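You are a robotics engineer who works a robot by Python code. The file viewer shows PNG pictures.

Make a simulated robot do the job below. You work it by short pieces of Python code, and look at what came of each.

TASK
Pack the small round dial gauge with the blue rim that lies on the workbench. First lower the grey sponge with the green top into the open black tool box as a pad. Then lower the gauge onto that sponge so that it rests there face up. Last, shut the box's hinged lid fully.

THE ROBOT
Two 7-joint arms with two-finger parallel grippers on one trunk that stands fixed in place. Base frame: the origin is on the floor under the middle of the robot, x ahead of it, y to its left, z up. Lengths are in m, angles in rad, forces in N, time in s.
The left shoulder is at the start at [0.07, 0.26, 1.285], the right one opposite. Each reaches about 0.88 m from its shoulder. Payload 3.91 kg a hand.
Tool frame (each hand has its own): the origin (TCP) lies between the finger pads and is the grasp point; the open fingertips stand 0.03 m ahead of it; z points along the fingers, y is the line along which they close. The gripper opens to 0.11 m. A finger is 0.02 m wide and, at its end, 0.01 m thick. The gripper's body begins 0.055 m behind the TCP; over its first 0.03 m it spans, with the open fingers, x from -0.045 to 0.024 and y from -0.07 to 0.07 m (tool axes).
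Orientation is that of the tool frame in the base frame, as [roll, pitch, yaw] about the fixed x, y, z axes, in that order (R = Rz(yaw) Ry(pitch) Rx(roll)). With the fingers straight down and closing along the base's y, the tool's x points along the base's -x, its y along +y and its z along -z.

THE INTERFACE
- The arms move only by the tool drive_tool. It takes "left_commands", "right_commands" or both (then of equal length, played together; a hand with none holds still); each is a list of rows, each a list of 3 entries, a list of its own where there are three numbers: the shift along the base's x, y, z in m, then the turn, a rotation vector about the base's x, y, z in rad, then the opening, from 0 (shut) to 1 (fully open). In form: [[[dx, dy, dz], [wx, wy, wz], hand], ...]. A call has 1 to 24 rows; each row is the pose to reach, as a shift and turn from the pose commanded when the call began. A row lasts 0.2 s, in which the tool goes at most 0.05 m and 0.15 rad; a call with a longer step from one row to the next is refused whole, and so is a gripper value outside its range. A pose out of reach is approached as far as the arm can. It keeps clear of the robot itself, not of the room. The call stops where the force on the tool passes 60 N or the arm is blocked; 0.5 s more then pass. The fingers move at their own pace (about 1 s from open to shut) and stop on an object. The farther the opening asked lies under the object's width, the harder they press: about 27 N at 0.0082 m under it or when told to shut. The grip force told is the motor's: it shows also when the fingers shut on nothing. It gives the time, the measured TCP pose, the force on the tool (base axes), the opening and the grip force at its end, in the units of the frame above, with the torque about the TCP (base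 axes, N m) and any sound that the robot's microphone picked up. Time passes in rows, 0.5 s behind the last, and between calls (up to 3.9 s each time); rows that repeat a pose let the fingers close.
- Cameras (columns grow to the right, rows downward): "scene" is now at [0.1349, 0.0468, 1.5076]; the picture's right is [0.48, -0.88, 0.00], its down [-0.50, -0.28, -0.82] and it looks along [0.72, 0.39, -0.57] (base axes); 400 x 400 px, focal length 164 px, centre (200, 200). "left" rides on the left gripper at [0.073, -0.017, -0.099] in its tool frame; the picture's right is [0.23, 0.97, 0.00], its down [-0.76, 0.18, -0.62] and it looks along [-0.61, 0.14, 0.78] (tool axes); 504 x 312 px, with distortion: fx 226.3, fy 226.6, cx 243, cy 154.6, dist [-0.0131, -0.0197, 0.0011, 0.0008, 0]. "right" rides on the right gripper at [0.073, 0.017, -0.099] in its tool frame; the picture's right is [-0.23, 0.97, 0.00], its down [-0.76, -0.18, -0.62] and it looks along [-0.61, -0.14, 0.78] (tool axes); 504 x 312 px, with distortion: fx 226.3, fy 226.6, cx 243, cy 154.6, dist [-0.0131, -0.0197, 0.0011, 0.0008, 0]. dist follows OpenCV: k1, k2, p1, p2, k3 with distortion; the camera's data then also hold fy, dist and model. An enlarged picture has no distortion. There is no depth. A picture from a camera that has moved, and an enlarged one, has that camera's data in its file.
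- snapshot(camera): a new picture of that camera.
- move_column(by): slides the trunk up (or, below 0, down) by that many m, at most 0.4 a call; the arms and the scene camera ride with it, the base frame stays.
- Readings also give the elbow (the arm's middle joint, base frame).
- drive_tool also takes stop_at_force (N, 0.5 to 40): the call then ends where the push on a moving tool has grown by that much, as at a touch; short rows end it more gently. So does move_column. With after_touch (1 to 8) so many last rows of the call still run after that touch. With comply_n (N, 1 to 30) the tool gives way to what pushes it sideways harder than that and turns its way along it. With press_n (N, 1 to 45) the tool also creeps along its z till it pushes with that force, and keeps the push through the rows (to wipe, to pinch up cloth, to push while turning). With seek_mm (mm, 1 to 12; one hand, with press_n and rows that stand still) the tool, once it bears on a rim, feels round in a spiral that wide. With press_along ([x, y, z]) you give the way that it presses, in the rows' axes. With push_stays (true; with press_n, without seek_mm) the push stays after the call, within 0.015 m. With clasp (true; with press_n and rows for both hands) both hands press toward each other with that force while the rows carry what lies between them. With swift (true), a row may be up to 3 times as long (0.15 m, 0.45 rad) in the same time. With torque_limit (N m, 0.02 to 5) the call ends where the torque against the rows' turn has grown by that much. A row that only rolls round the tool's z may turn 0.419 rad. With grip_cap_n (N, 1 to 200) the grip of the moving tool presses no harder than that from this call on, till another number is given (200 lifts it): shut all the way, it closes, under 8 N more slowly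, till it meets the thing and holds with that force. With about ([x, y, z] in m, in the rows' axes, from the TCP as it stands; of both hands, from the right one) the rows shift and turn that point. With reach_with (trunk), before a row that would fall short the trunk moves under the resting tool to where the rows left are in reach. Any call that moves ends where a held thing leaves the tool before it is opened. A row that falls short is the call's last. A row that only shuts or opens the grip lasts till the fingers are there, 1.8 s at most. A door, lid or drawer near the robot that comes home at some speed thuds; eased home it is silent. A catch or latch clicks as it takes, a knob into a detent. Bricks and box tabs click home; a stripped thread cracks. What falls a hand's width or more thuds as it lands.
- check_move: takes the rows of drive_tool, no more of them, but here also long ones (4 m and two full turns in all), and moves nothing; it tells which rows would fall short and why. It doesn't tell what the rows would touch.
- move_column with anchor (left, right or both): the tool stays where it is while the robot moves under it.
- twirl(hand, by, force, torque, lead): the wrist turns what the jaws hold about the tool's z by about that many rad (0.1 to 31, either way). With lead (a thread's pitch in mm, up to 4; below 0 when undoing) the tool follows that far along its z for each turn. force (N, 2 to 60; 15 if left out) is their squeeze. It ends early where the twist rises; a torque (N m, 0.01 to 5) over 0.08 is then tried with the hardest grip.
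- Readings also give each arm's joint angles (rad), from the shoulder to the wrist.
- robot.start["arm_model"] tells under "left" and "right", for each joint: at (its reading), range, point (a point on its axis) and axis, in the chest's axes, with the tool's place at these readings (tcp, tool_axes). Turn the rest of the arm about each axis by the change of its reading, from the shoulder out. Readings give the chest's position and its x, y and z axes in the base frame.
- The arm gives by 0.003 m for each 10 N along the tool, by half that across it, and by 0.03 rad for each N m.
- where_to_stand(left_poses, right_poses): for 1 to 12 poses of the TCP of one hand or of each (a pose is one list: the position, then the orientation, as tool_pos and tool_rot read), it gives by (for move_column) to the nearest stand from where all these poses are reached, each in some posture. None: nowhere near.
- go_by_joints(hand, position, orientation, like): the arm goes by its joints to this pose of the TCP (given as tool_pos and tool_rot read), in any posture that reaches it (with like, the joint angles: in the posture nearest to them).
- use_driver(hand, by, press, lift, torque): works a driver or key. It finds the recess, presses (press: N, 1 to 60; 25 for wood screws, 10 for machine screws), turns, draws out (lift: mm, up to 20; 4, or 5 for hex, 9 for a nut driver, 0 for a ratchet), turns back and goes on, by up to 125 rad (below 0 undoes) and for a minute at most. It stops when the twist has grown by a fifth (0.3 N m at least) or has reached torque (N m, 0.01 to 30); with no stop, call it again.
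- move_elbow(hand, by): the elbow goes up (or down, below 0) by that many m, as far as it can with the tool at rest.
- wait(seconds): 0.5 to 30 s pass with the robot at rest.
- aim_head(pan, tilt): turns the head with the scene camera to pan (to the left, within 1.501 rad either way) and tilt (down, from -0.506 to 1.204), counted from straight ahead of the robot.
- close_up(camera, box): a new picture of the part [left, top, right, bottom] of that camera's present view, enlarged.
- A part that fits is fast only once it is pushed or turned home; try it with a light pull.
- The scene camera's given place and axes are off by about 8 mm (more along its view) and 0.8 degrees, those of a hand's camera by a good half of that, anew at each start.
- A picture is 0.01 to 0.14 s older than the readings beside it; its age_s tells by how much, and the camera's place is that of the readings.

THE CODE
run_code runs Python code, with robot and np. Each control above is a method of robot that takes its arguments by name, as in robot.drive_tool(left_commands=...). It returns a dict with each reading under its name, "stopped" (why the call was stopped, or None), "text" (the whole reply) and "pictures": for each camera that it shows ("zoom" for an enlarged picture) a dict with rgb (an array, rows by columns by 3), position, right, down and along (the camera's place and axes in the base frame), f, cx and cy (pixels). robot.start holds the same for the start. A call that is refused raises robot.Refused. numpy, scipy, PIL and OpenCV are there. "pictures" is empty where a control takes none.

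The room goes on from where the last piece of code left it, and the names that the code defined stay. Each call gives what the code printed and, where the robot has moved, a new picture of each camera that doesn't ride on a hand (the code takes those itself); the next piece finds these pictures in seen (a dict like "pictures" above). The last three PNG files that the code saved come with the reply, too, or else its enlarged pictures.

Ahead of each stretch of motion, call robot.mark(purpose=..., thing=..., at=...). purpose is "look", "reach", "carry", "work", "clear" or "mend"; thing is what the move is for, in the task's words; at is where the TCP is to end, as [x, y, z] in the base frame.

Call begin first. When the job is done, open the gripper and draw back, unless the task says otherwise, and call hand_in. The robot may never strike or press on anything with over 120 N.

Request:
begin()

```text
The code runs in /workdir/runs/start0.
clock: 0.0
left_tool_pos: [0.3204, 0.4211, 1.3889]
left_tool_rot: [3.141, -0.001, 3.141]
left_force: [0.3, 0.2, 0.0]
left_ft_torque: [0.0, 0.04, -0.04]
left_grip_width: 0.1101
left_grasp_force: 0.0
left_joint angles: [0.096, 2.56, 0.326, 1.965, -1.419, 1.054, 2.18]
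left_elbow: [0.0671, 0.4607, 1.6085]
right_tool_pos: [0.3828, 0.0575, 1.4047]
right_tool_rot: [3.141, -0.002, 3.14]
right_force: [-0.1, -0.1, 0.4]
right_ft_torque: [-0.04, 0.01, 0.01]
right_grip_width: 0.1098
right_grasp_force: 0.1
right_joint angles: [2.806, -0.171, -2.046, 1.449, -0.888, 1.285, -2.916]
right_elbow: [0.2053, -0.1671, 1.6272]
trunk travel left (down, up): [-0.795, 0.145]
chest position: [0.0011, 0.0, 1.2853]
chest axes: [[1.0, -0.0004, -0.0001], [0.0004, 1.0, -0.0002], [0.0001, 0.0002, 1.0]]
head pan, tilt: [0.503, 0.609]
at 0 s; pictures: scene
```

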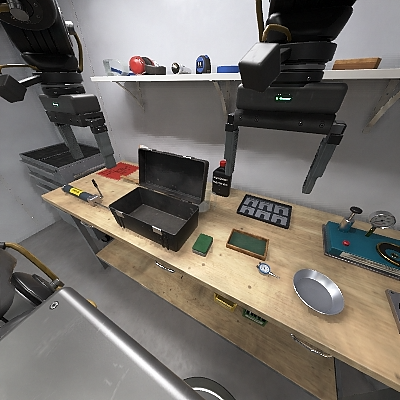

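```python
from PIL import Image
import json
print(robot.start.keys())
print(robot.start['arm_model'])
def save(p,name,scale=1):
    im=Image.fromarray(p['rgb'])
    if scale!=1: im=im.resize((int(im.width*scale),int(im.height*scale)),Image.LANCZOS)
    im.save(name)
def info(p): return {k:v for k,v in p.items() if k!='rgb'}
S0=robot.start['pictures']['scene']; print(info(S0))
L0=robot.snapshot(camera='left')['pictures']['left']; R0=robot.snapshot(camera='right')['pictures']['right']
print(info(L0),info(R0))
Z0=robot.close_up(camera='scene',box=[100,130,290,320])['pictures']['zoom']; print(info(Z0),Z0['rgb'].shape)
save(L0,'l.png',2);save(R0,'r.png',2);save(Z0,'z.png')
```

```text
dict_keys(['stopped', 'text', 'clock', 'left_tool_pos', 'left_tool_rot', 'left_force', 'left_ft_torque', 'left_grip_width', 'left_grasp_force', 'left_joint angles', 'left_elbow', 'right_tool_pos', 'right_tool_rot', 'right_force', 'right_ft_torque', 'right_grip_width', 'right_grasp_force', 'right_joint angles', 'right_elbow', 'trunk travel left (down, up)', 'chest position', 'chest axes', 'head pan, tilt', 'pictures', 'arm_model'])
{'left': {'at': [0.09547, 2.56005, 0.32568, 1.96472, -1.41965, 1.0547, 2.17922], 'range': [[-1.15192, 2.96706], [-0.40143, 2.56563], [-2.56563, 2.56563], [0.03491, 2.51327], [-1.46608, 1.46608], [-2.00713, 2.00713], [-3.00197, 3.00197]], 'point': [[0.0699, 0.1875, 0.0001], [0.0699, 0.2599, 0.0001], [0.0608, 0.3222, 0.0946], [0.0684, 0.4594, 0.3232], [0.2828, 0.3657, 0.3329], [0.3213, 0.421, 0.2947], [0.3213, 0.4211, 0.2397]], 'axis': [[0.0, -1.0, -0.0002], [0.9954, 0.0, 0.0955], [0.0798, -0.5492, -0.8319], [0.3683, 0.7918, -0.4873], [-0.2819, -0.4044, -0.87], [-0.8204, 0.5718, 0.0], [-0.0003, -0.0005, 1.0]], 'slides': [False, False, False, False, False, False, False],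 'tcp': [0.3214, 0.4211, 0.1047], 'tool_axes': [[-1.0, 0.0003, -0.0003], [0.0003, 1.0, 0.0005], [0.0003, 0.0005, -1.0]]}, 'right': {'at': [2.80631, -0.17157, -2.04483, 1.4488, -0.88855, 1.28526, -2.91714], 'range': [[-1.15192, 2.96706], [-0.40143, 2.56563], [-2.56563, 2.56563], [0.03491, 2.51327], [-1.46608, 1.46608], [-2.00713, 2.00713], [-3.00197, 3.00197]], 'point': [[0.0699, -0.1881, 0.0], [0.0699, -0.2604, 0.0], [0.1067, -0.2411, 0.1057], [0.2043, -0.1687, 0.343], [0.3098, 0.04, 0.3315], [0.3823, 0.0565, 0.3096], [0.3823, 0.0565, 0.2546]], 'axis': [[0.0, -1.0, -0.0002], [0.9443, 0.0001, -0.329], [0.3241, 0.1705, 0.9305], [-0.8659, 0.4497, 0.2192], [0.2754, 0.0626, 0.9593], [-0.2219, 0.9751, 0.0], [-0.0007, -0.0001, -1.0]], 'slides': [False, False, False, False, False, False, False], 'tcp': [0.3822, 0.0565, 0.1196], 'tool_axes': [[-1.0, 0.0007, 0.0007], [0.0007, 1.0, -0.0001], [-0.0007, -0.0001, -1.0]]}}
{'position': array([0.1349, 0.0468, 1.5076]), 'right': array([ 4.811e-01, -8.766e-01,  1.000e-04]), 'down': array([-0.5017, -0.2755, -0.82  ]), 'along': array([ 0.7189,  0.3945, -0.5724]), 'f': 164.3, 'cx': 200.0, 'cy': 200.0, 'age_s': 0.017}
{'position': array([0.2484, 0.404 , 1.4891]), 'right': array([-2.257e-01,  9.742e-01, -4.000e-04]), 'down': array([0.7615, 0.1767, 0.6236]), 'along': array([ 0.6076,  0.1405, -0.7817]), 'f': 226.3, 'cx': 243.0, 'cy': 154.6, 'fy': 226.6, 'dist': array([-0.0131, -0.0197,  0.0011,  0.0008,  0.    ]), 'model': 'radial', 'age_s': 0.017} {'position': array([0.3085, 0.0749, 1.5027]), 'right': array([ 2.275e-01,  9.738e-01, -7.000e-04]), 'down': array([ 0.7619, -0.1775,  0.6229]), 'along': array([ 0.6064, -0.1422, -0.7823]), 'f': 226.3, 'cx': 243.0, 'cy': 154.6, 'fy': 226.6, 'dist': array([-0.0131, -0.0197,  0.0011,  0.0008,  0.    ]),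 'model': 'radial', 'age_s': 0.047}
{'position': array([0.1349, 0.0468, 1.5076]), 'right': array([ 4.811e-01, -8.766e-01,  1.000e-04]), 'down': array([-0.5017, -0.2755, -0.82  ]), 'along': array([ 0.7189,  0.3945, -0.5724]), 'f': 345.8, 'cx': 210.5, 'cy': 147.4, 'age_s': 0.017} (400, 400, 3)
at 0 s; pictures: l.png, r.png, z.png
```

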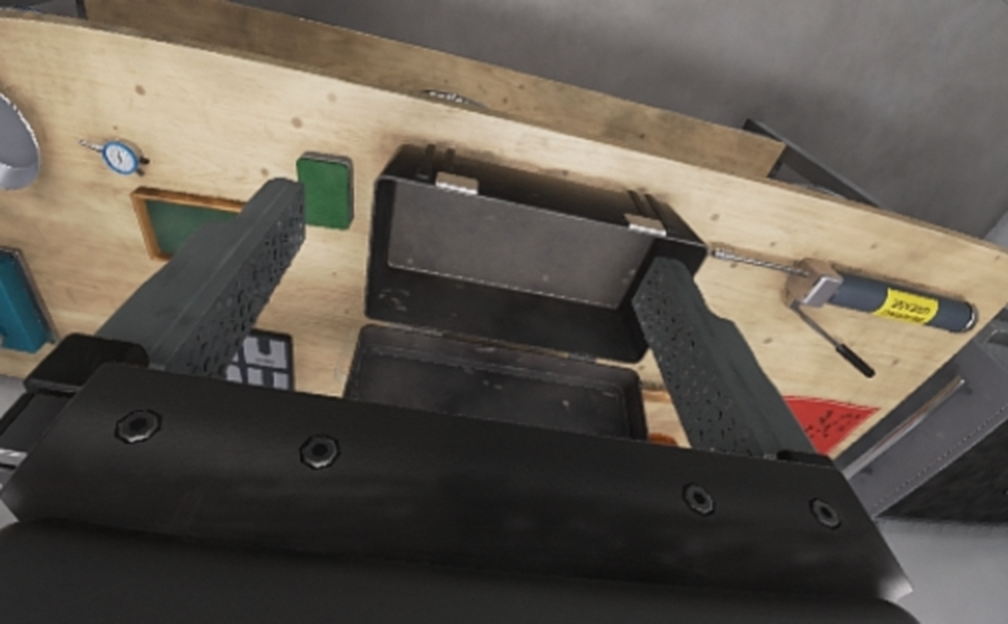

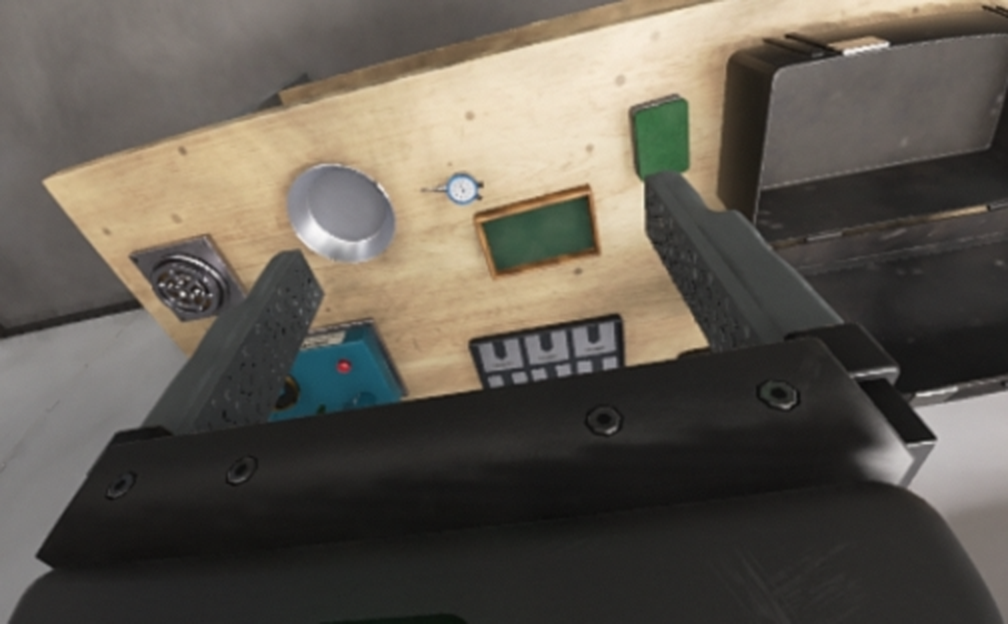

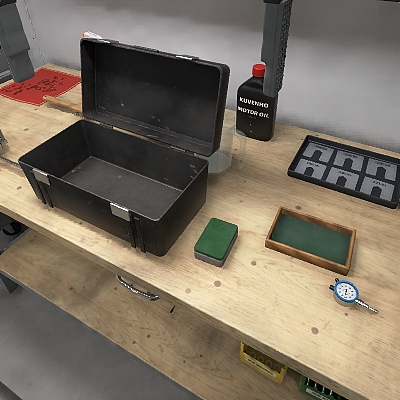

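```python
import cv2
def zoom(cam,box,name=None,scale=2):
    p=robot.close_up(camera=cam,box=box)['pictures']['zoom']
    if name: save(p,name,scale)
    return p
def ray(p,u,v):
    f=p['f'];fy=p.get('fy',f)
    if 'dist' in p and p['dist'] is not None:
        K=np.array([[f,0,p['cx']],[0,fy,p['cy']],[0,0,1.]])
        x,y=cv2.undistortPoints(np.array([[[u,v]]],float),K,np.array(p['dist'],float)).ravel()
    else: x=(u-p['cx'])/f;y=(v-p['cy'])/fy
    d=x*np.array(p['right'])+y*np.array(p['down'])+np.array(p['along'])
    return np.array(p['position']),d/np.linalg.norm(d)
def onz(p,u,v,z):
    o,d=ray(p,u,v);return o+d*(z-o[2])/d[2]
def tri(*obs):
    A=np.zeros((3,3));b=np.zeros(3);rs=[]
    for p,u,v in obs:
        o,d=ray(p,u,v);M=np.eye(3)-np.outer(d,d);A+=M;b+=M@o;rs.append((o,M))
    X=np.linalg.solve(A,b)
    return X.round(4),[round(float(np.linalg.norm(M@(X-o))),4) for o,M in rs]
def proj(p,X):
    X=np.array(X,float)-p['position']
    x=X@p['right']/(X@p['along']);y=X@p['down']/(X@p['along'])
    if 'dist' in p and p['dist'] is not None:
        k1,k2,p1,p2,k3=p['dist'];r2=x*x+y*y;k=1+k1*r2+k2*r2*r2+k3*r2**3
        x,y=x*k+2*p1*x*y+p2*(r2+2*x*x),y*k+p1*(r2+2*y*y)+2*p2*x*y
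    return np.array([p['cx']+p['f']*x,p['cy']+p.get('fy',p['f'])*y])
sS=zoom('scene',[180,222,226,268],'a.png')
sL=zoom('left',[120,68,204,120],'b.png')
sR=zoom('right',[288,42,372,94],'c.png')
print(sS['rgb'].shape,sL['rgb'].shape,info(sL))
```

```text
(400, 400, 3) (313, 504, 3) {'position': array([0.2484, 0.404 , 1.4891]), 'right': array([-2.257e-01,  9.742e-01, -4.000e-04]), 'down': array([0.7615, 0.1767, 0.6236]), 'along': array([ 0.6076,  0.1405, -0.7817]), 'f': 1333.1, 'cx': 733.6, 'cy': 516.2, 'age_s': 0.017}
at 0 s; pictures: a.png, b.png, c.png
```

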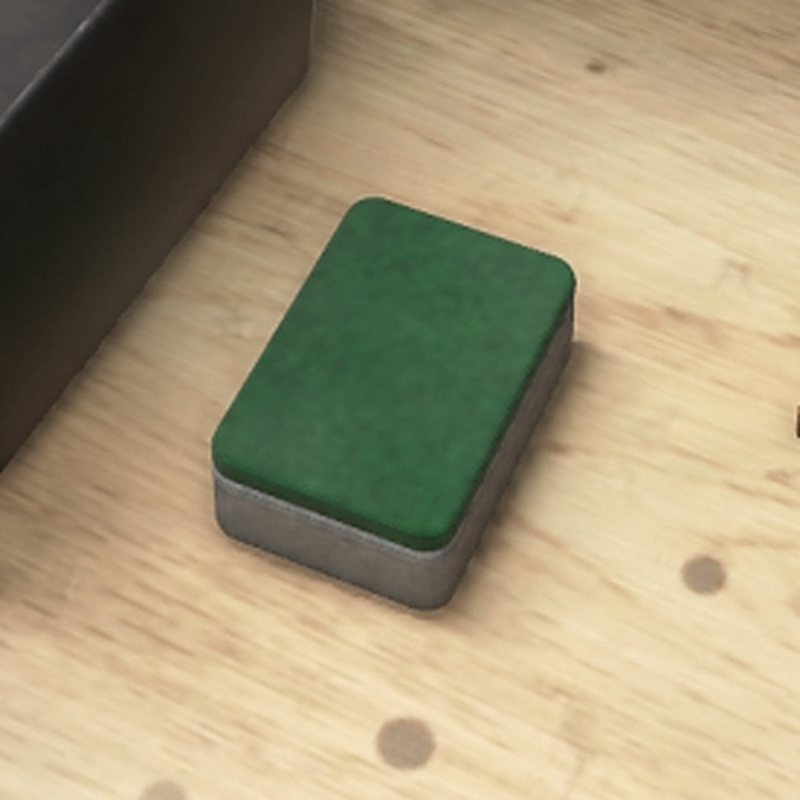

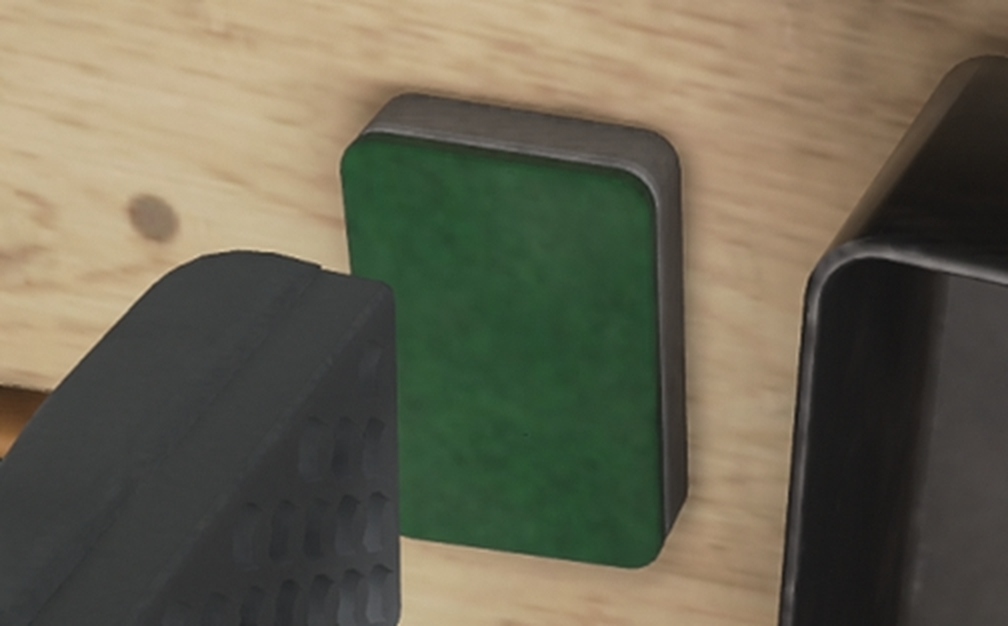

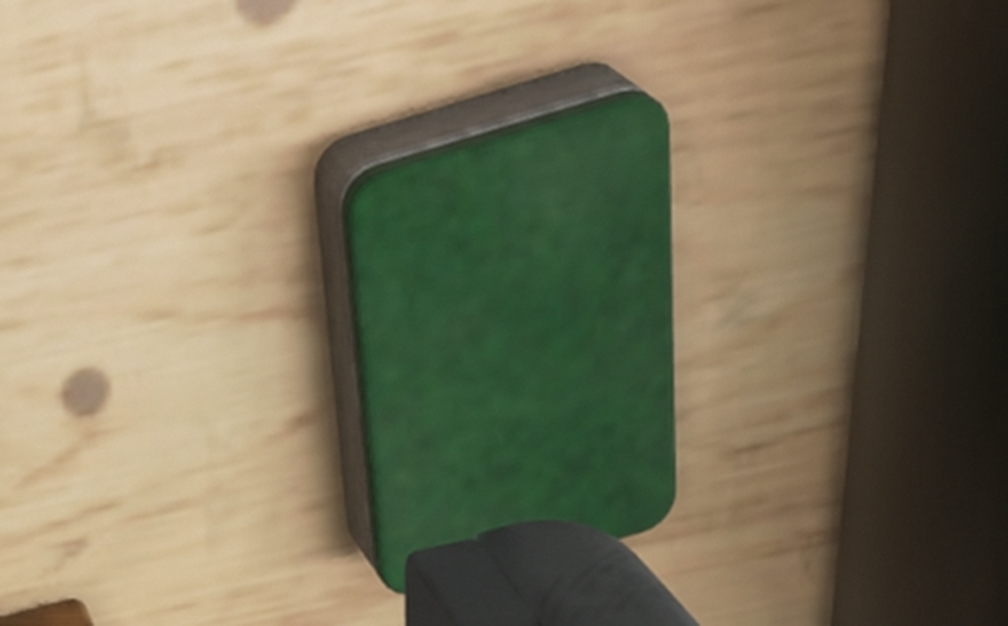

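```python
print(tri((sS,352,287.5),(sL,76.5,108.5),(sR,43,195.5)))
print(tri((sL,76.5,108.5),(sR,43,195.5)))
print(tri((sS,352,287.5),(sR,43,195.5)))
print(tri((sS,352,287.5),(sL,76.5,108.5)))
gS=zoom('scene',[246,249,286,289],'a.png')
gL=zoom('left',[26,58,90,98],'b.png')
gR=zoom('right',[196,74,260,114],'c.png')
```

```text
(array([0.5349, 0.1701, 0.9308]), [0.0143, 0.0091, 0.0133])
(array([0.5441, 0.1632, 0.8946]), [0.0013, 0.0013])
(array([0.4984, 0.154 , 1.0054]), [0.0073, 0.0073])
(array([0.5324, 0.1774, 0.9408]), [0.0093, 0.0093])
at 0 s; pictures: a.png, b.png, c.png
```

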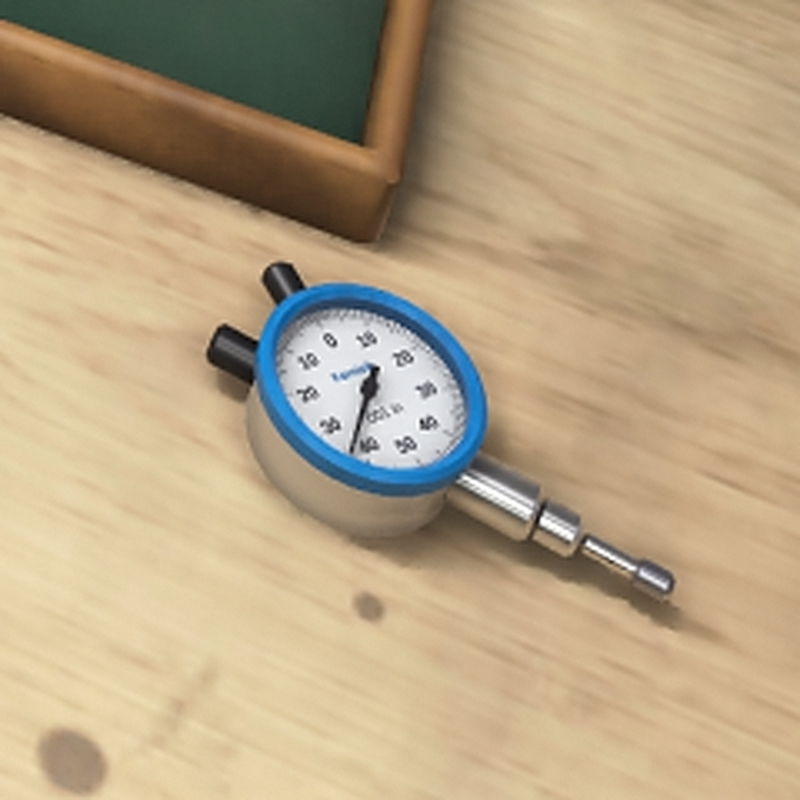

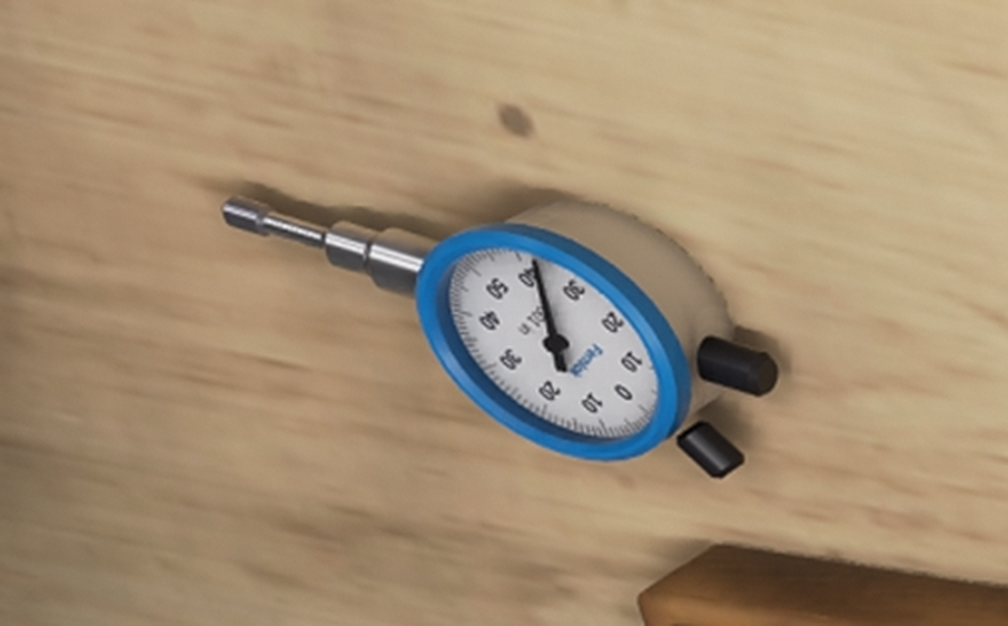

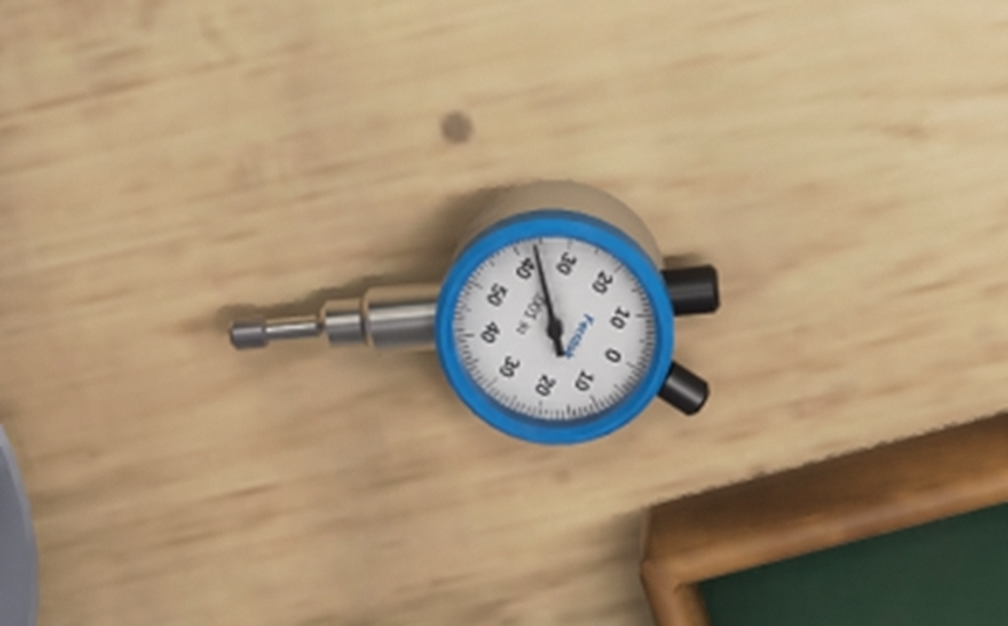

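```python
for n,o in dict(hub=((gS,184.5,193),(gL,278,172),(gR,277.5,164.5)),knot=((gS,184,303),(gL,257.5,60),(gR,228,64)),tip=((gS,334,292),(gL,113,105),(gR,116,167))).items():
    print(n,tri(*o),tri(*o[1:]))
bS=zoom('scene',[102,138,222,258],'a.png',2.5)
bL=zoom('left',[160,60,370,225],'b.png',2.5)
bR=zoom('right',[340,0,504,210],'c.png',2.5)
print(bL['rgb'].shape,bR['rgb'].shape)
```

```text
hub (array([0.5423, 0.0025, 0.9558]), [0.0134, 0.0094, 0.0135]) (array([ 0.5541, -0.0152,  0.9171]), [0.0018, 0.0018])
knot (array([ 0.5121, -0.007 ,  0.9377]), [0.0134, 0.0098, 0.0134]) (array([ 0.5219, -0.0255,  0.8974]), [0.0016, 0.0016])
tip (array([ 0.5333, -0.051 ,  0.9497]), [0.0131, 0.0098, 0.0136]) (array([ 0.5455, -0.0732,  0.9083]), [0.0019, 0.0019])
(313, 504, 3) (313, 504, 3)
at 0 s; pictures: a.png, b.png, c.png
```

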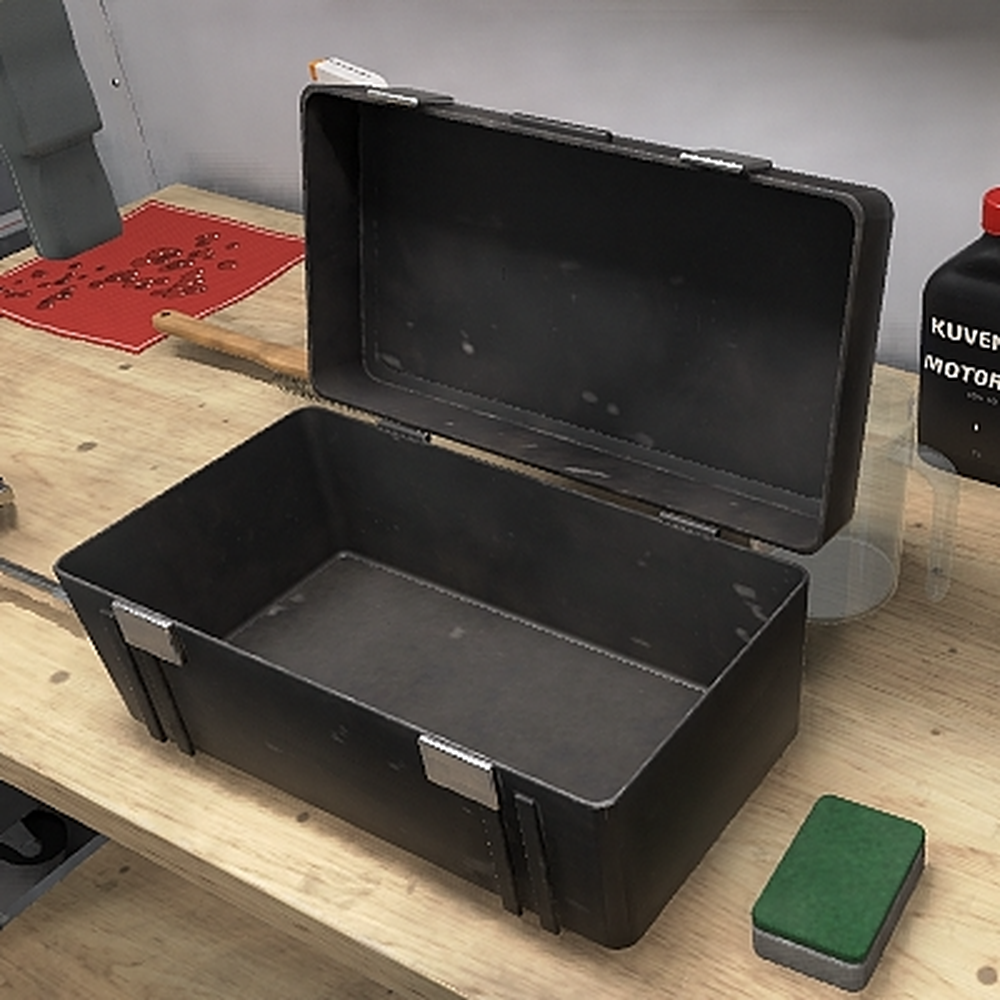

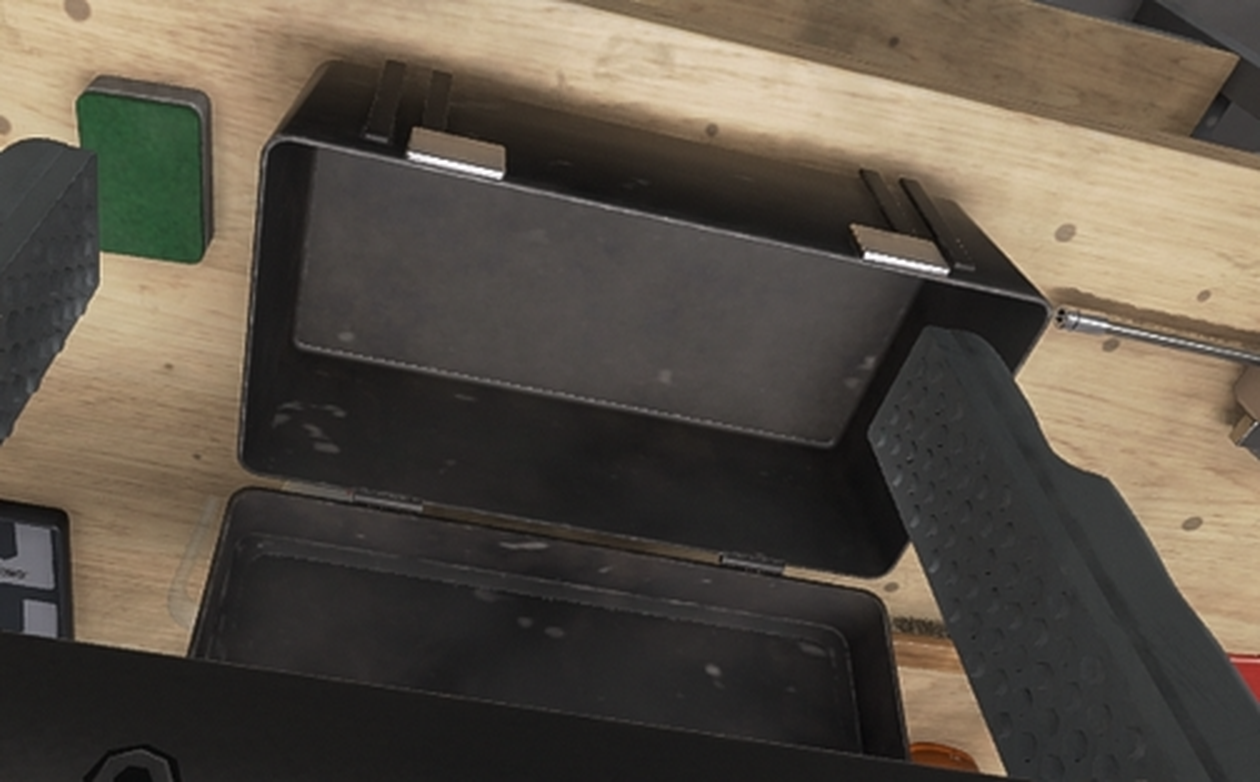

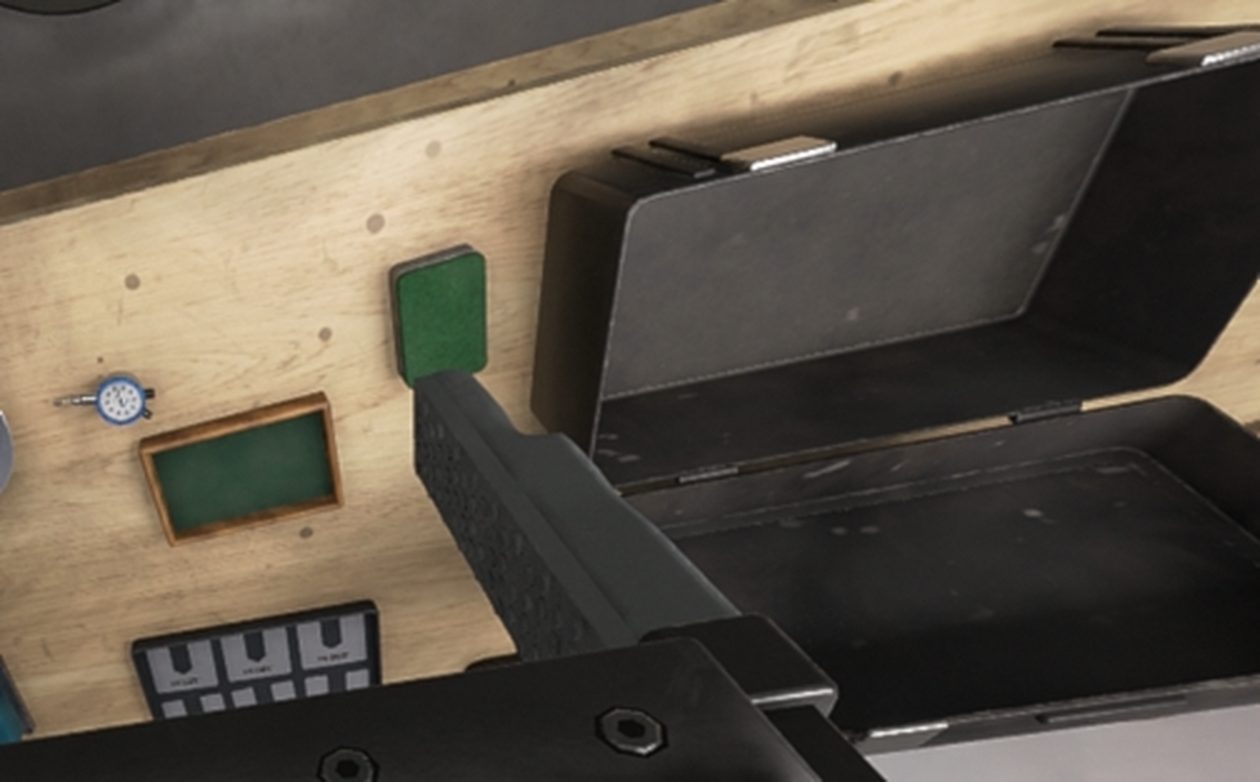

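```python
from scipy.optimize import least_squares
from scipy.spatial.transform import Rotation as Rot
for p in (S0,Z0,sS,gS,bS): p['cam']='scene'
for p in (L0,sL,gL,bL): p['cam']='left'
for p in (R0,sR,gR,bR): p['cam']='right'
def o_(p,u,v,s): return (p,(u+.5)/s-.5,(v+.5)/s-.5)
PTS={
'k1*':[o_(sS,704,575,2),o_(sL,153,217,2),o_(sR,86,391,2)],
'k2*':[o_(gS,368,606,2),o_(gL,515,120,2),o_(gR,456,128,2)],
'k3*':[o_(bS,303,818,2.5),o_(bL,712,130,2.5),o_(bR,895,78,2.5)],
'k4*':[o_(sS,406,743,2),o_(bL,77,8,2.5),o_(bR,375,223,2.5)],
'k5*':[o_(gS,72,761,2),o_(L0,140,90,2),o_(bR,132,282,2.5)],
'hub':[o_(gS,369,386,2),o_(gL,556,344,2),o_(gR,555,329,2)],
'tip':[o_(gS,655,578,2),o_(gL,246,215,2),o_(gR,249,333,2)],
'floor':[o_(bS,458,632,2.5),o_(bL,665,377,2.5),o_(bR,853,314,2.5)],
'lid1':[o_(bS,467,348,2.5),o_(bL,713,670,2.5),o_(bR,1032,513,2.5)],
'lid2':[o_(bS,589,397,2.5),o_(bL,555,632,2.5),o_(bR,869,529,2.5)],
'lid3':[o_(bS,613,409,2.5),o_(bL,524,623,2.5),o_(bR,841,530,2.5)],
'h1':[o_(bS,718,532,2.5),o_(bL,354,495,2.5),o_(bR,680,480,2.5)],
'h2':[o_(bS,660,514,2.5),o_(bL,422,505,2.5),o_(bR,738,470,2.5)],
'h3':[o_(bS,430,437,2.5),o_(bL,720,559,2.5),o_(bR,1012,417,2.5)],
'h4':[o_(bS,378,424,2.5),o_(bL,785,568,2.5),o_(bR,1081,407,2.5)],
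}
CAMS=['scene','left','right']
CAL={c:np.zeros(6) for c in CAMS}
def cor(p,e=None):
    e=CAL[p['cam']] if e is None else e
    A=np.array([p['right'],p['down'],p['along']]).T
    B=A@Rot.from_rotvec(e[3:]).as_matrix()
    q=dict(p);q['position']=p['position']+A@e[:3];q['right'],q['down'],q['along']=B.T
    return q
def ba(extra=None):
    names=list(PTS)
    X0=np.array([tri(*PTS[n])[0] for n in names])
    def res(x):
        E={c:x[6*i:6*i+6] for i,c in enumerate(CAMS)};zb=x[18];X=x[19:].reshape(-1,3);r=[]
        for c in CAMS:
            k=1 if c=='scene' else .55
            r+=list(E[c][:3]/(np.array([.005,.005,.008])*k))+list(E[c][3:]/(.009*k))
        for n,P in zip(names,X):
            for p,u,v in PTS[n]:
                r+=list((proj(cor(p,E[p['cam']]),P)-[u,v])/max(.7,p['f']*.0008))
            if n.endswith('*'): r.append((P[2]-zb)/.0003)
        if extra: r+=extra(dict(zip(names,X)),zb)
        return np.array(r)
    s=least_squares(res,np.r_[np.zeros(18),.9,X0.ravel()],loss='soft_l1',f_scale=2)
    for i,c in enumerate(CAMS): CAL[c]=s.x[6*i:6*i+6];print(c,CAL[c].round(4))
    C=np.linalg.inv(s.jac.T@s.jac)
    print('zb',s.x[18],np.sqrt(C[18,18]),'cost',s.cost,len(s.fun))
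    W=dict(zip(names,s.x[19:].reshape(-1,3)))
    for n in names: print(n,W[n].round(4),[np.linalg.norm(proj(cor(p),W[n])-[u,v]).round(1) for p,u,v in PTS[n]])
    return W,s.x[18]
W,zb=ba()
```

```text
scene [ 0.0018  0.0053 -0.0135 -0.0214  0.0035  0.0099]
left [-0.001   0.      0.0021 -0.0013  0.      0.0019]
right [ 0.0024  0.0007 -0.002  -0.0021  0.0067 -0.0004]
zb 0.9051568104174736 0.009381767862485854 cost 12.108513763979044 113
k1* [0.5411 0.1678 0.9051] [np.float64(0.2), np.float64(0.1), np.float64(0.1)]
k2* [ 0.5205 -0.0187  0.9052] [np.float64(0.4), np.float64(0.1), np.float64(0.3)]
k3* [0.4541 0.5586 0.9051] [np.float64(0.3), np.float64(0.4), np.float64(0.2)]
k4* [0.4661 0.2114 0.9052] [np.float64(0.2), np.float64(0.1), np.float64(0.4)]
k5* [0.4658 0.0229 0.9052] [np.float64(0.3), np.float64(0.3), np.float64(0.3)]
hub [ 0.5521 -0.0085  0.9248] [np.float64(0.1), np.float64(0.3), np.float64(0.4)]
tip [ 0.5447 -0.0635  0.9147] [np.float64(0.4), np.float64(0.1), np.float64(0.7)]
floor [0.6193 0.583  0.9099] [np.float64(0.4), np.float64(0.1), np.float64(0.3)]
lid1 [0.7244 0.6313 1.0618] [np.float64(0.4), np.float64(0.1), np.float64(0.2)]
lid2 [0.7222 0.5308 1.0527] [np.float64(0.2), np.float64(0.2), np.float64(0.3)]
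lid3 [0.7194 0.5109 1.0516] [np.float64(0.4), np.float64(0.3), np.float64(0.3)]
h1 [0.6612 0.3978 1.0301] [np.float64(0.4), np.float64(0.5), np.float64(0.2)]
h2 [0.6599 0.437  1.0309] [np.float64(0.2), np.float64(0.8), np.float64(0.8)]
h3 [0.6626 0.6185 1.029 ] [np.float64(0.5), np.float64(0.3), np.float64(0.8)]
h4 [0.6618 0.6606 1.0286] [np.float64(0.7), np.float64(0.3), np.float64(0.8)]
at 0 s; pictures: none, as the robot has not moved
```

```python
def T(*obs): return tri(*[(cor(p),u,v) for p,u,v in obs])
def Z(p,u,v,s,z):
    p,u,v=o_(p,u,v,s);return onz(cor(p),u,v,z).round(4)
print('rim FR',T(o_(bS,608,806,2.5),o_(bL,270,142,2.5),o_(bR,634,204,2.5)))
print('rim FL',T(o_(bS,55,567,2.5),o_(bL,1050,305,2.5)))
print('rim BR',T(o_(bS,806,568,2.5),o_(bL,243,467,2.5)))
print('rim BL',T(o_(bS,303,408,2.5),o_(bL,888,573,2.5),o_(bR,1187,376,2.5)))
print('floor BL',T(o_(bS,343,553,2.5),o_(bL,832,446,2.5),o_(bR,1022,314,2.5)))
print('lid latch R',T(o_(bS,742,167,2.5),o_(bR,868,733,2.5)),T(o_(bS,682,156,2.5),o_(bR,946,725,2.5)))
print('lid handle R',T(o_(bS,610,134,2.5),o_(bR,1037,719,2.5)))
print('sponge near L',T(o_(sS,216,455,2),o_(sL,645,186,2),o_(sR,658,100,2)))
print('sponge near R',T(o_(sS,443,537,2),o_(sL,350,146,2),o_(sR,360,190,2)))
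print('sponge far L',T(o_(sS,366,198,2),o_(sL,654,562,2),o_(sR,668,517,2)))
for uv in [(207,457),(447,548),(583,262),(364,190)]: print(Z(sS,*uv,2,.935))
for uv in [(355,182),(668,85),(676,522),(381,598)]: print(Z(sR,*uv,2,.935))
print('gauge rim');
for uv in [(436,333),(675,333),(556,218),(556,445)]: print(Z(gR,*uv,2,.928))
print('knobs',T(o_(gS,213,343,2),o_(gL,768,376,2),o_(gR,718,288,2)),T(o_(gS,275,272,2),o_(gL,732,467,2),o_(gR,702,402,2)))
lS=zoom('scene',[130,135,230,235],'a.png',2.5);lS['cam']='scene'
lR=zoom('right',[420,165,504,217],'b.png',2);lR['cam']='right'
tS=zoom('scene',[160,140,215,175],'c.png',2.5);tS['cam']='scene'
```

```text
rim FR (array([0.4597, 0.334 , 1.0266]), [0.0005, 0.0018, 0.0019])
rim FL (array([0.461 , 0.7234, 1.0241]), [0.0001, 0.0001])
rim BR (array([0.6537, 0.3348, 1.0311]), [0.0009, 0.0009])
rim BL (array([0.6576, 0.7271, 1.0231]), [0.0005, 0.0008, 0.0004])
floor BL (array([0.648 , 0.7133, 0.9114]), [0.001, 0.0001, 0.0011])
lid latch R (array([0.7059, 0.3974, 1.2376]), [0.0009, 0.0009]) (array([0.7111, 0.439 , 1.235 ]), [0.0002, 0.0002])
lid handle R (array([0.7217, 0.4923, 1.2331]), [0.0015, 0.0015])
sponge near L (array([0.4975, 0.2811, 0.9324]), [0.0007, 0.0005, 0.0005])
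sponge near R (array([0.5012, 0.221 , 0.9345]), [0.001, 0.0001, 0.0009])
sponge far L (array([0.587 , 0.2869, 0.9344]), [0.0006, 0.0004, 0.0004])
[0.4947 0.2811 0.935 ]
[0.499  0.2178 0.935 ]
[0.5939 0.2258 0.935 ]
[0.5892 0.288  0.935 ]
[0.499  0.2208 0.935 ]
[0.4942 0.2825 0.935 ]
[0.5883 0.2889 0.935 ]
[0.5916 0.2246 0.935 ]
gauge rim
[ 0.5467 -0.0284  0.928 ]
[0.556  0.0121 0.928 ]
[ 0.5313 -0.0028  0.928 ]
[ 0.5717 -0.0134  0.928 ]
knobs (array([0.5559, 0.0197, 0.9131]), [0.0003, 0.0003, 0.0001]) (array([0.5736, 0.0125, 0.9184]), [0.0002, 0.0001, 0.0003])
at 0 s; pictures: a.png, b.png, c.png
```

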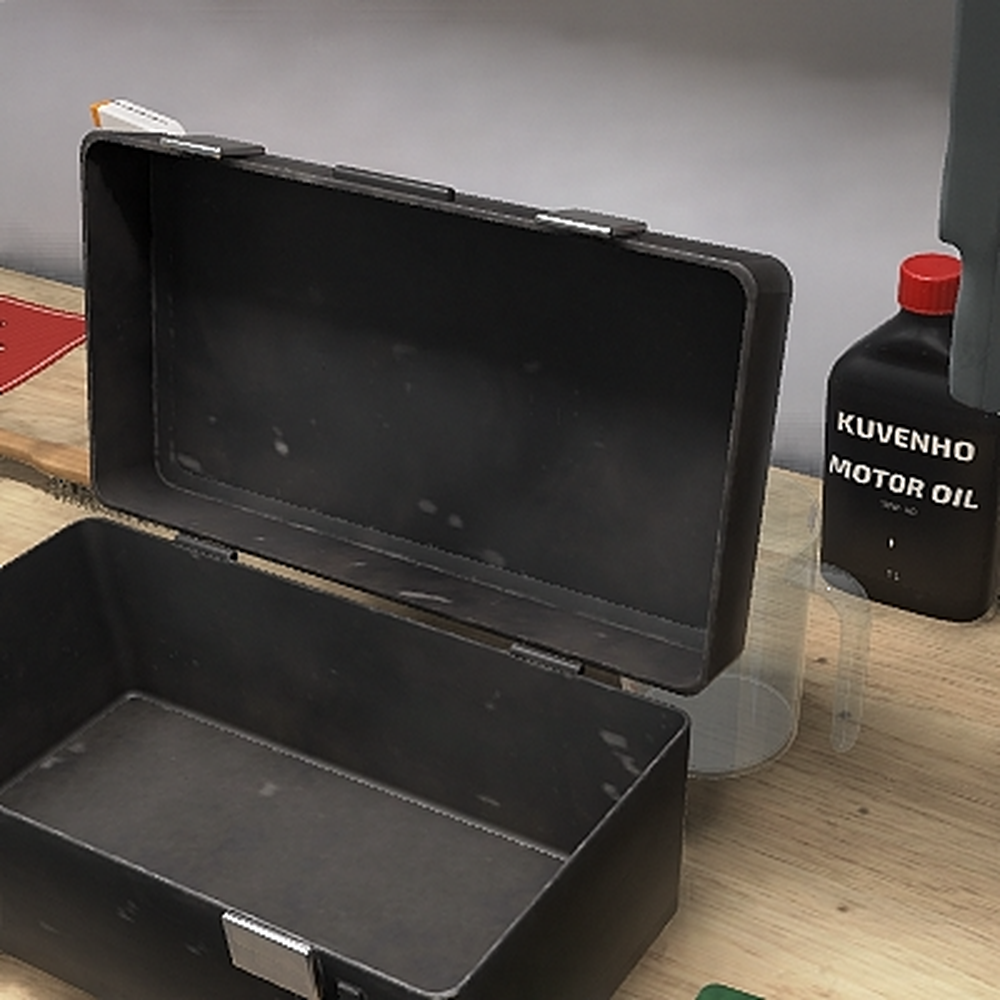

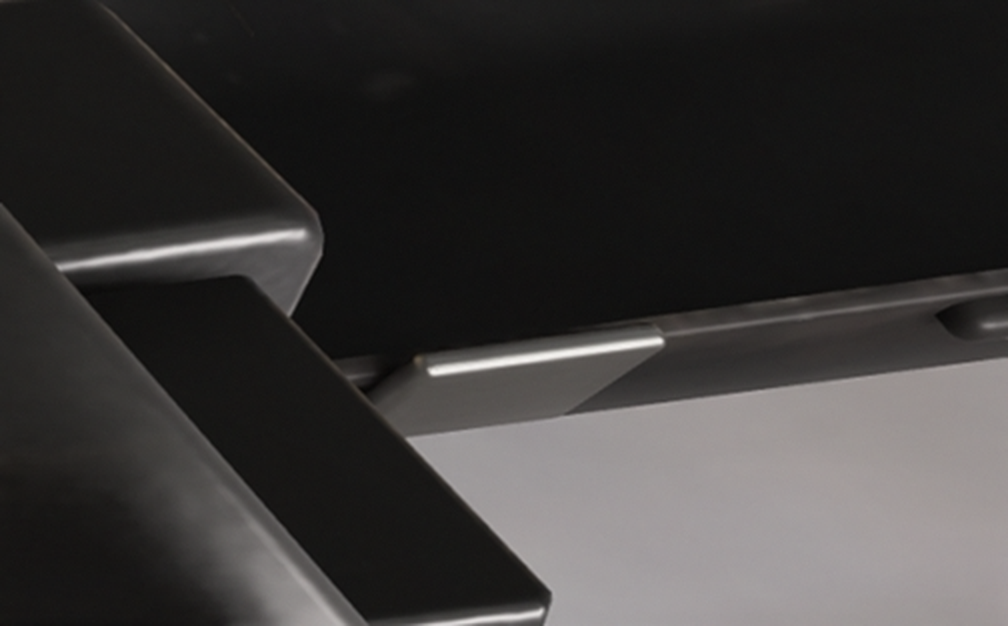

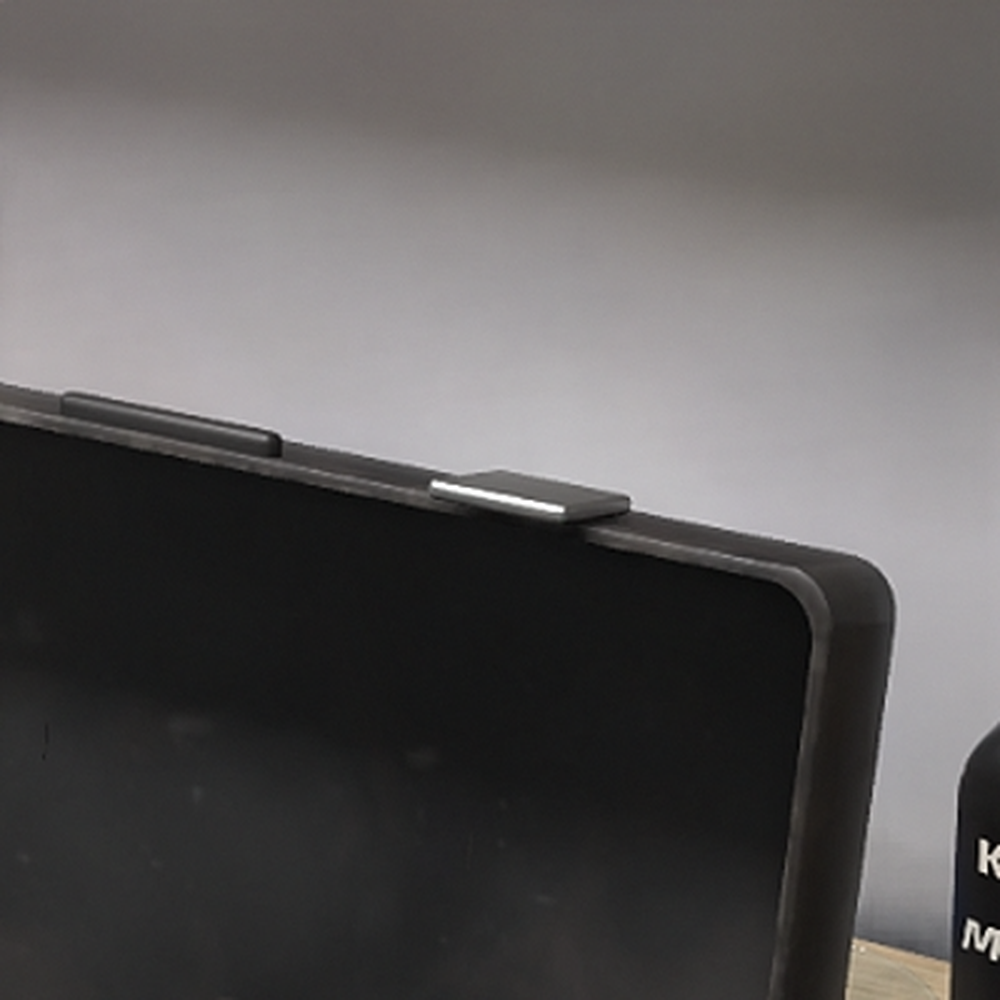

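```python
hS=zoom('scene',[190,0,390,200],'a.png',2.5);hS['cam']='scene'
h2=zoom('scene',[0,0,190,190],'b.png',2.5);h2['cam']='scene'
def bright(p,name,s=2.5,g=.55,pts=None):
    im=cv2.resize((255*(p['rgb']/255.)**g).astype(np.uint8),None,fx=s,fy=s,interpolation=cv2.INTER_CUBIC)
    for P in (pts or []):
        u,v=(proj(cor(p),P)+.5)*s-.5;cv2.circle(im,(int(round(u)),int(round(v))),3,(255,0,0),-1)
    Image.fromarray(im).save(name)
def Rm(rpy): return Rot.from_euler('xyz',rpy).as_matrix()
st=robot.start
for h,p,n in(('right',hS,'a.png'),('left',h2,'b.png')):
    P=np.array(st[h+'_tool_pos']);R=Rm(st[h+'_tool_rot'])
    pts=[P+R@np.array([x,y,z]) for x in(-.045,.024) for y in(-.07,.07) for z in(-.055,-.085)]+[P+R@np.array([x,y,.03]) for x in(-.01,.01) for y in(-.055,.055)]+[P+R@np.array([.073,.017 if h=='right' else -.017,-.099])]
    bright(p,n,pts=pts)
D=Rm([np.pi,0,np.pi])
def Rz(a): return Rot.from_rotvec([0,0,a]).as_matrix()
def Ry(a): return Rot.from_rotvec([0,a,0]).as_matrix()
def Rx(a): return Rot.from_rotvec([a,0,0]).as_matrix()
P0=np.array(st['left_tool_pos']);Rc0=Rm(st['left_tool_rot'])
def row(P,R,g,P0,R0): return [list(map(float,np.array(P)-P0)),list(map(float,Rot.from_matrix(R@R0.T).as_rotvec())),float(g)]
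for yaw in (np.pi/2-.135,-np.pi/2-.135):
    wp=[([.543,.25,1.1],.07),([.543,.25,.94],.07),([.543,.25,1.1],.07),([.565,.5,1.1],0),([.565,.5,.945],0),([.565,.5,1.1],0),([.552,-.009,1.05],yaw),([.552,-.009,.938],yaw),([.552,-.009,1.1],yaw),([.565,.5,1.1],0)]
    print(robot.check_move(left_commands=[row(P,Rz(a)@D,1,P0,Rc0) for P,a in wp])['text'])
```

```text
left hand would fall short: row 1, 2, 3, 5, 7, 8, 9, 10 (row 1: joint 1, 2 at its end (1 is at the shoulder); short by 0.021 m and 0.0 rad; another posture of the arm reaches the last pose; with reach_with the robot looks for a place from which the rows are in reach)
left hand would fall short: row 1, 2, 3, 5, 7, 8, 9, 10 (row 1: joint 1, 2 at its end (1 is at the shoulder); short by 0.021 m and 0.0 rad; another posture of the arm reaches the last pose; with reach_with the robot looks for a place from which the rows are in reach)
at 0 s; pictures: scene, a.png, b.png
```

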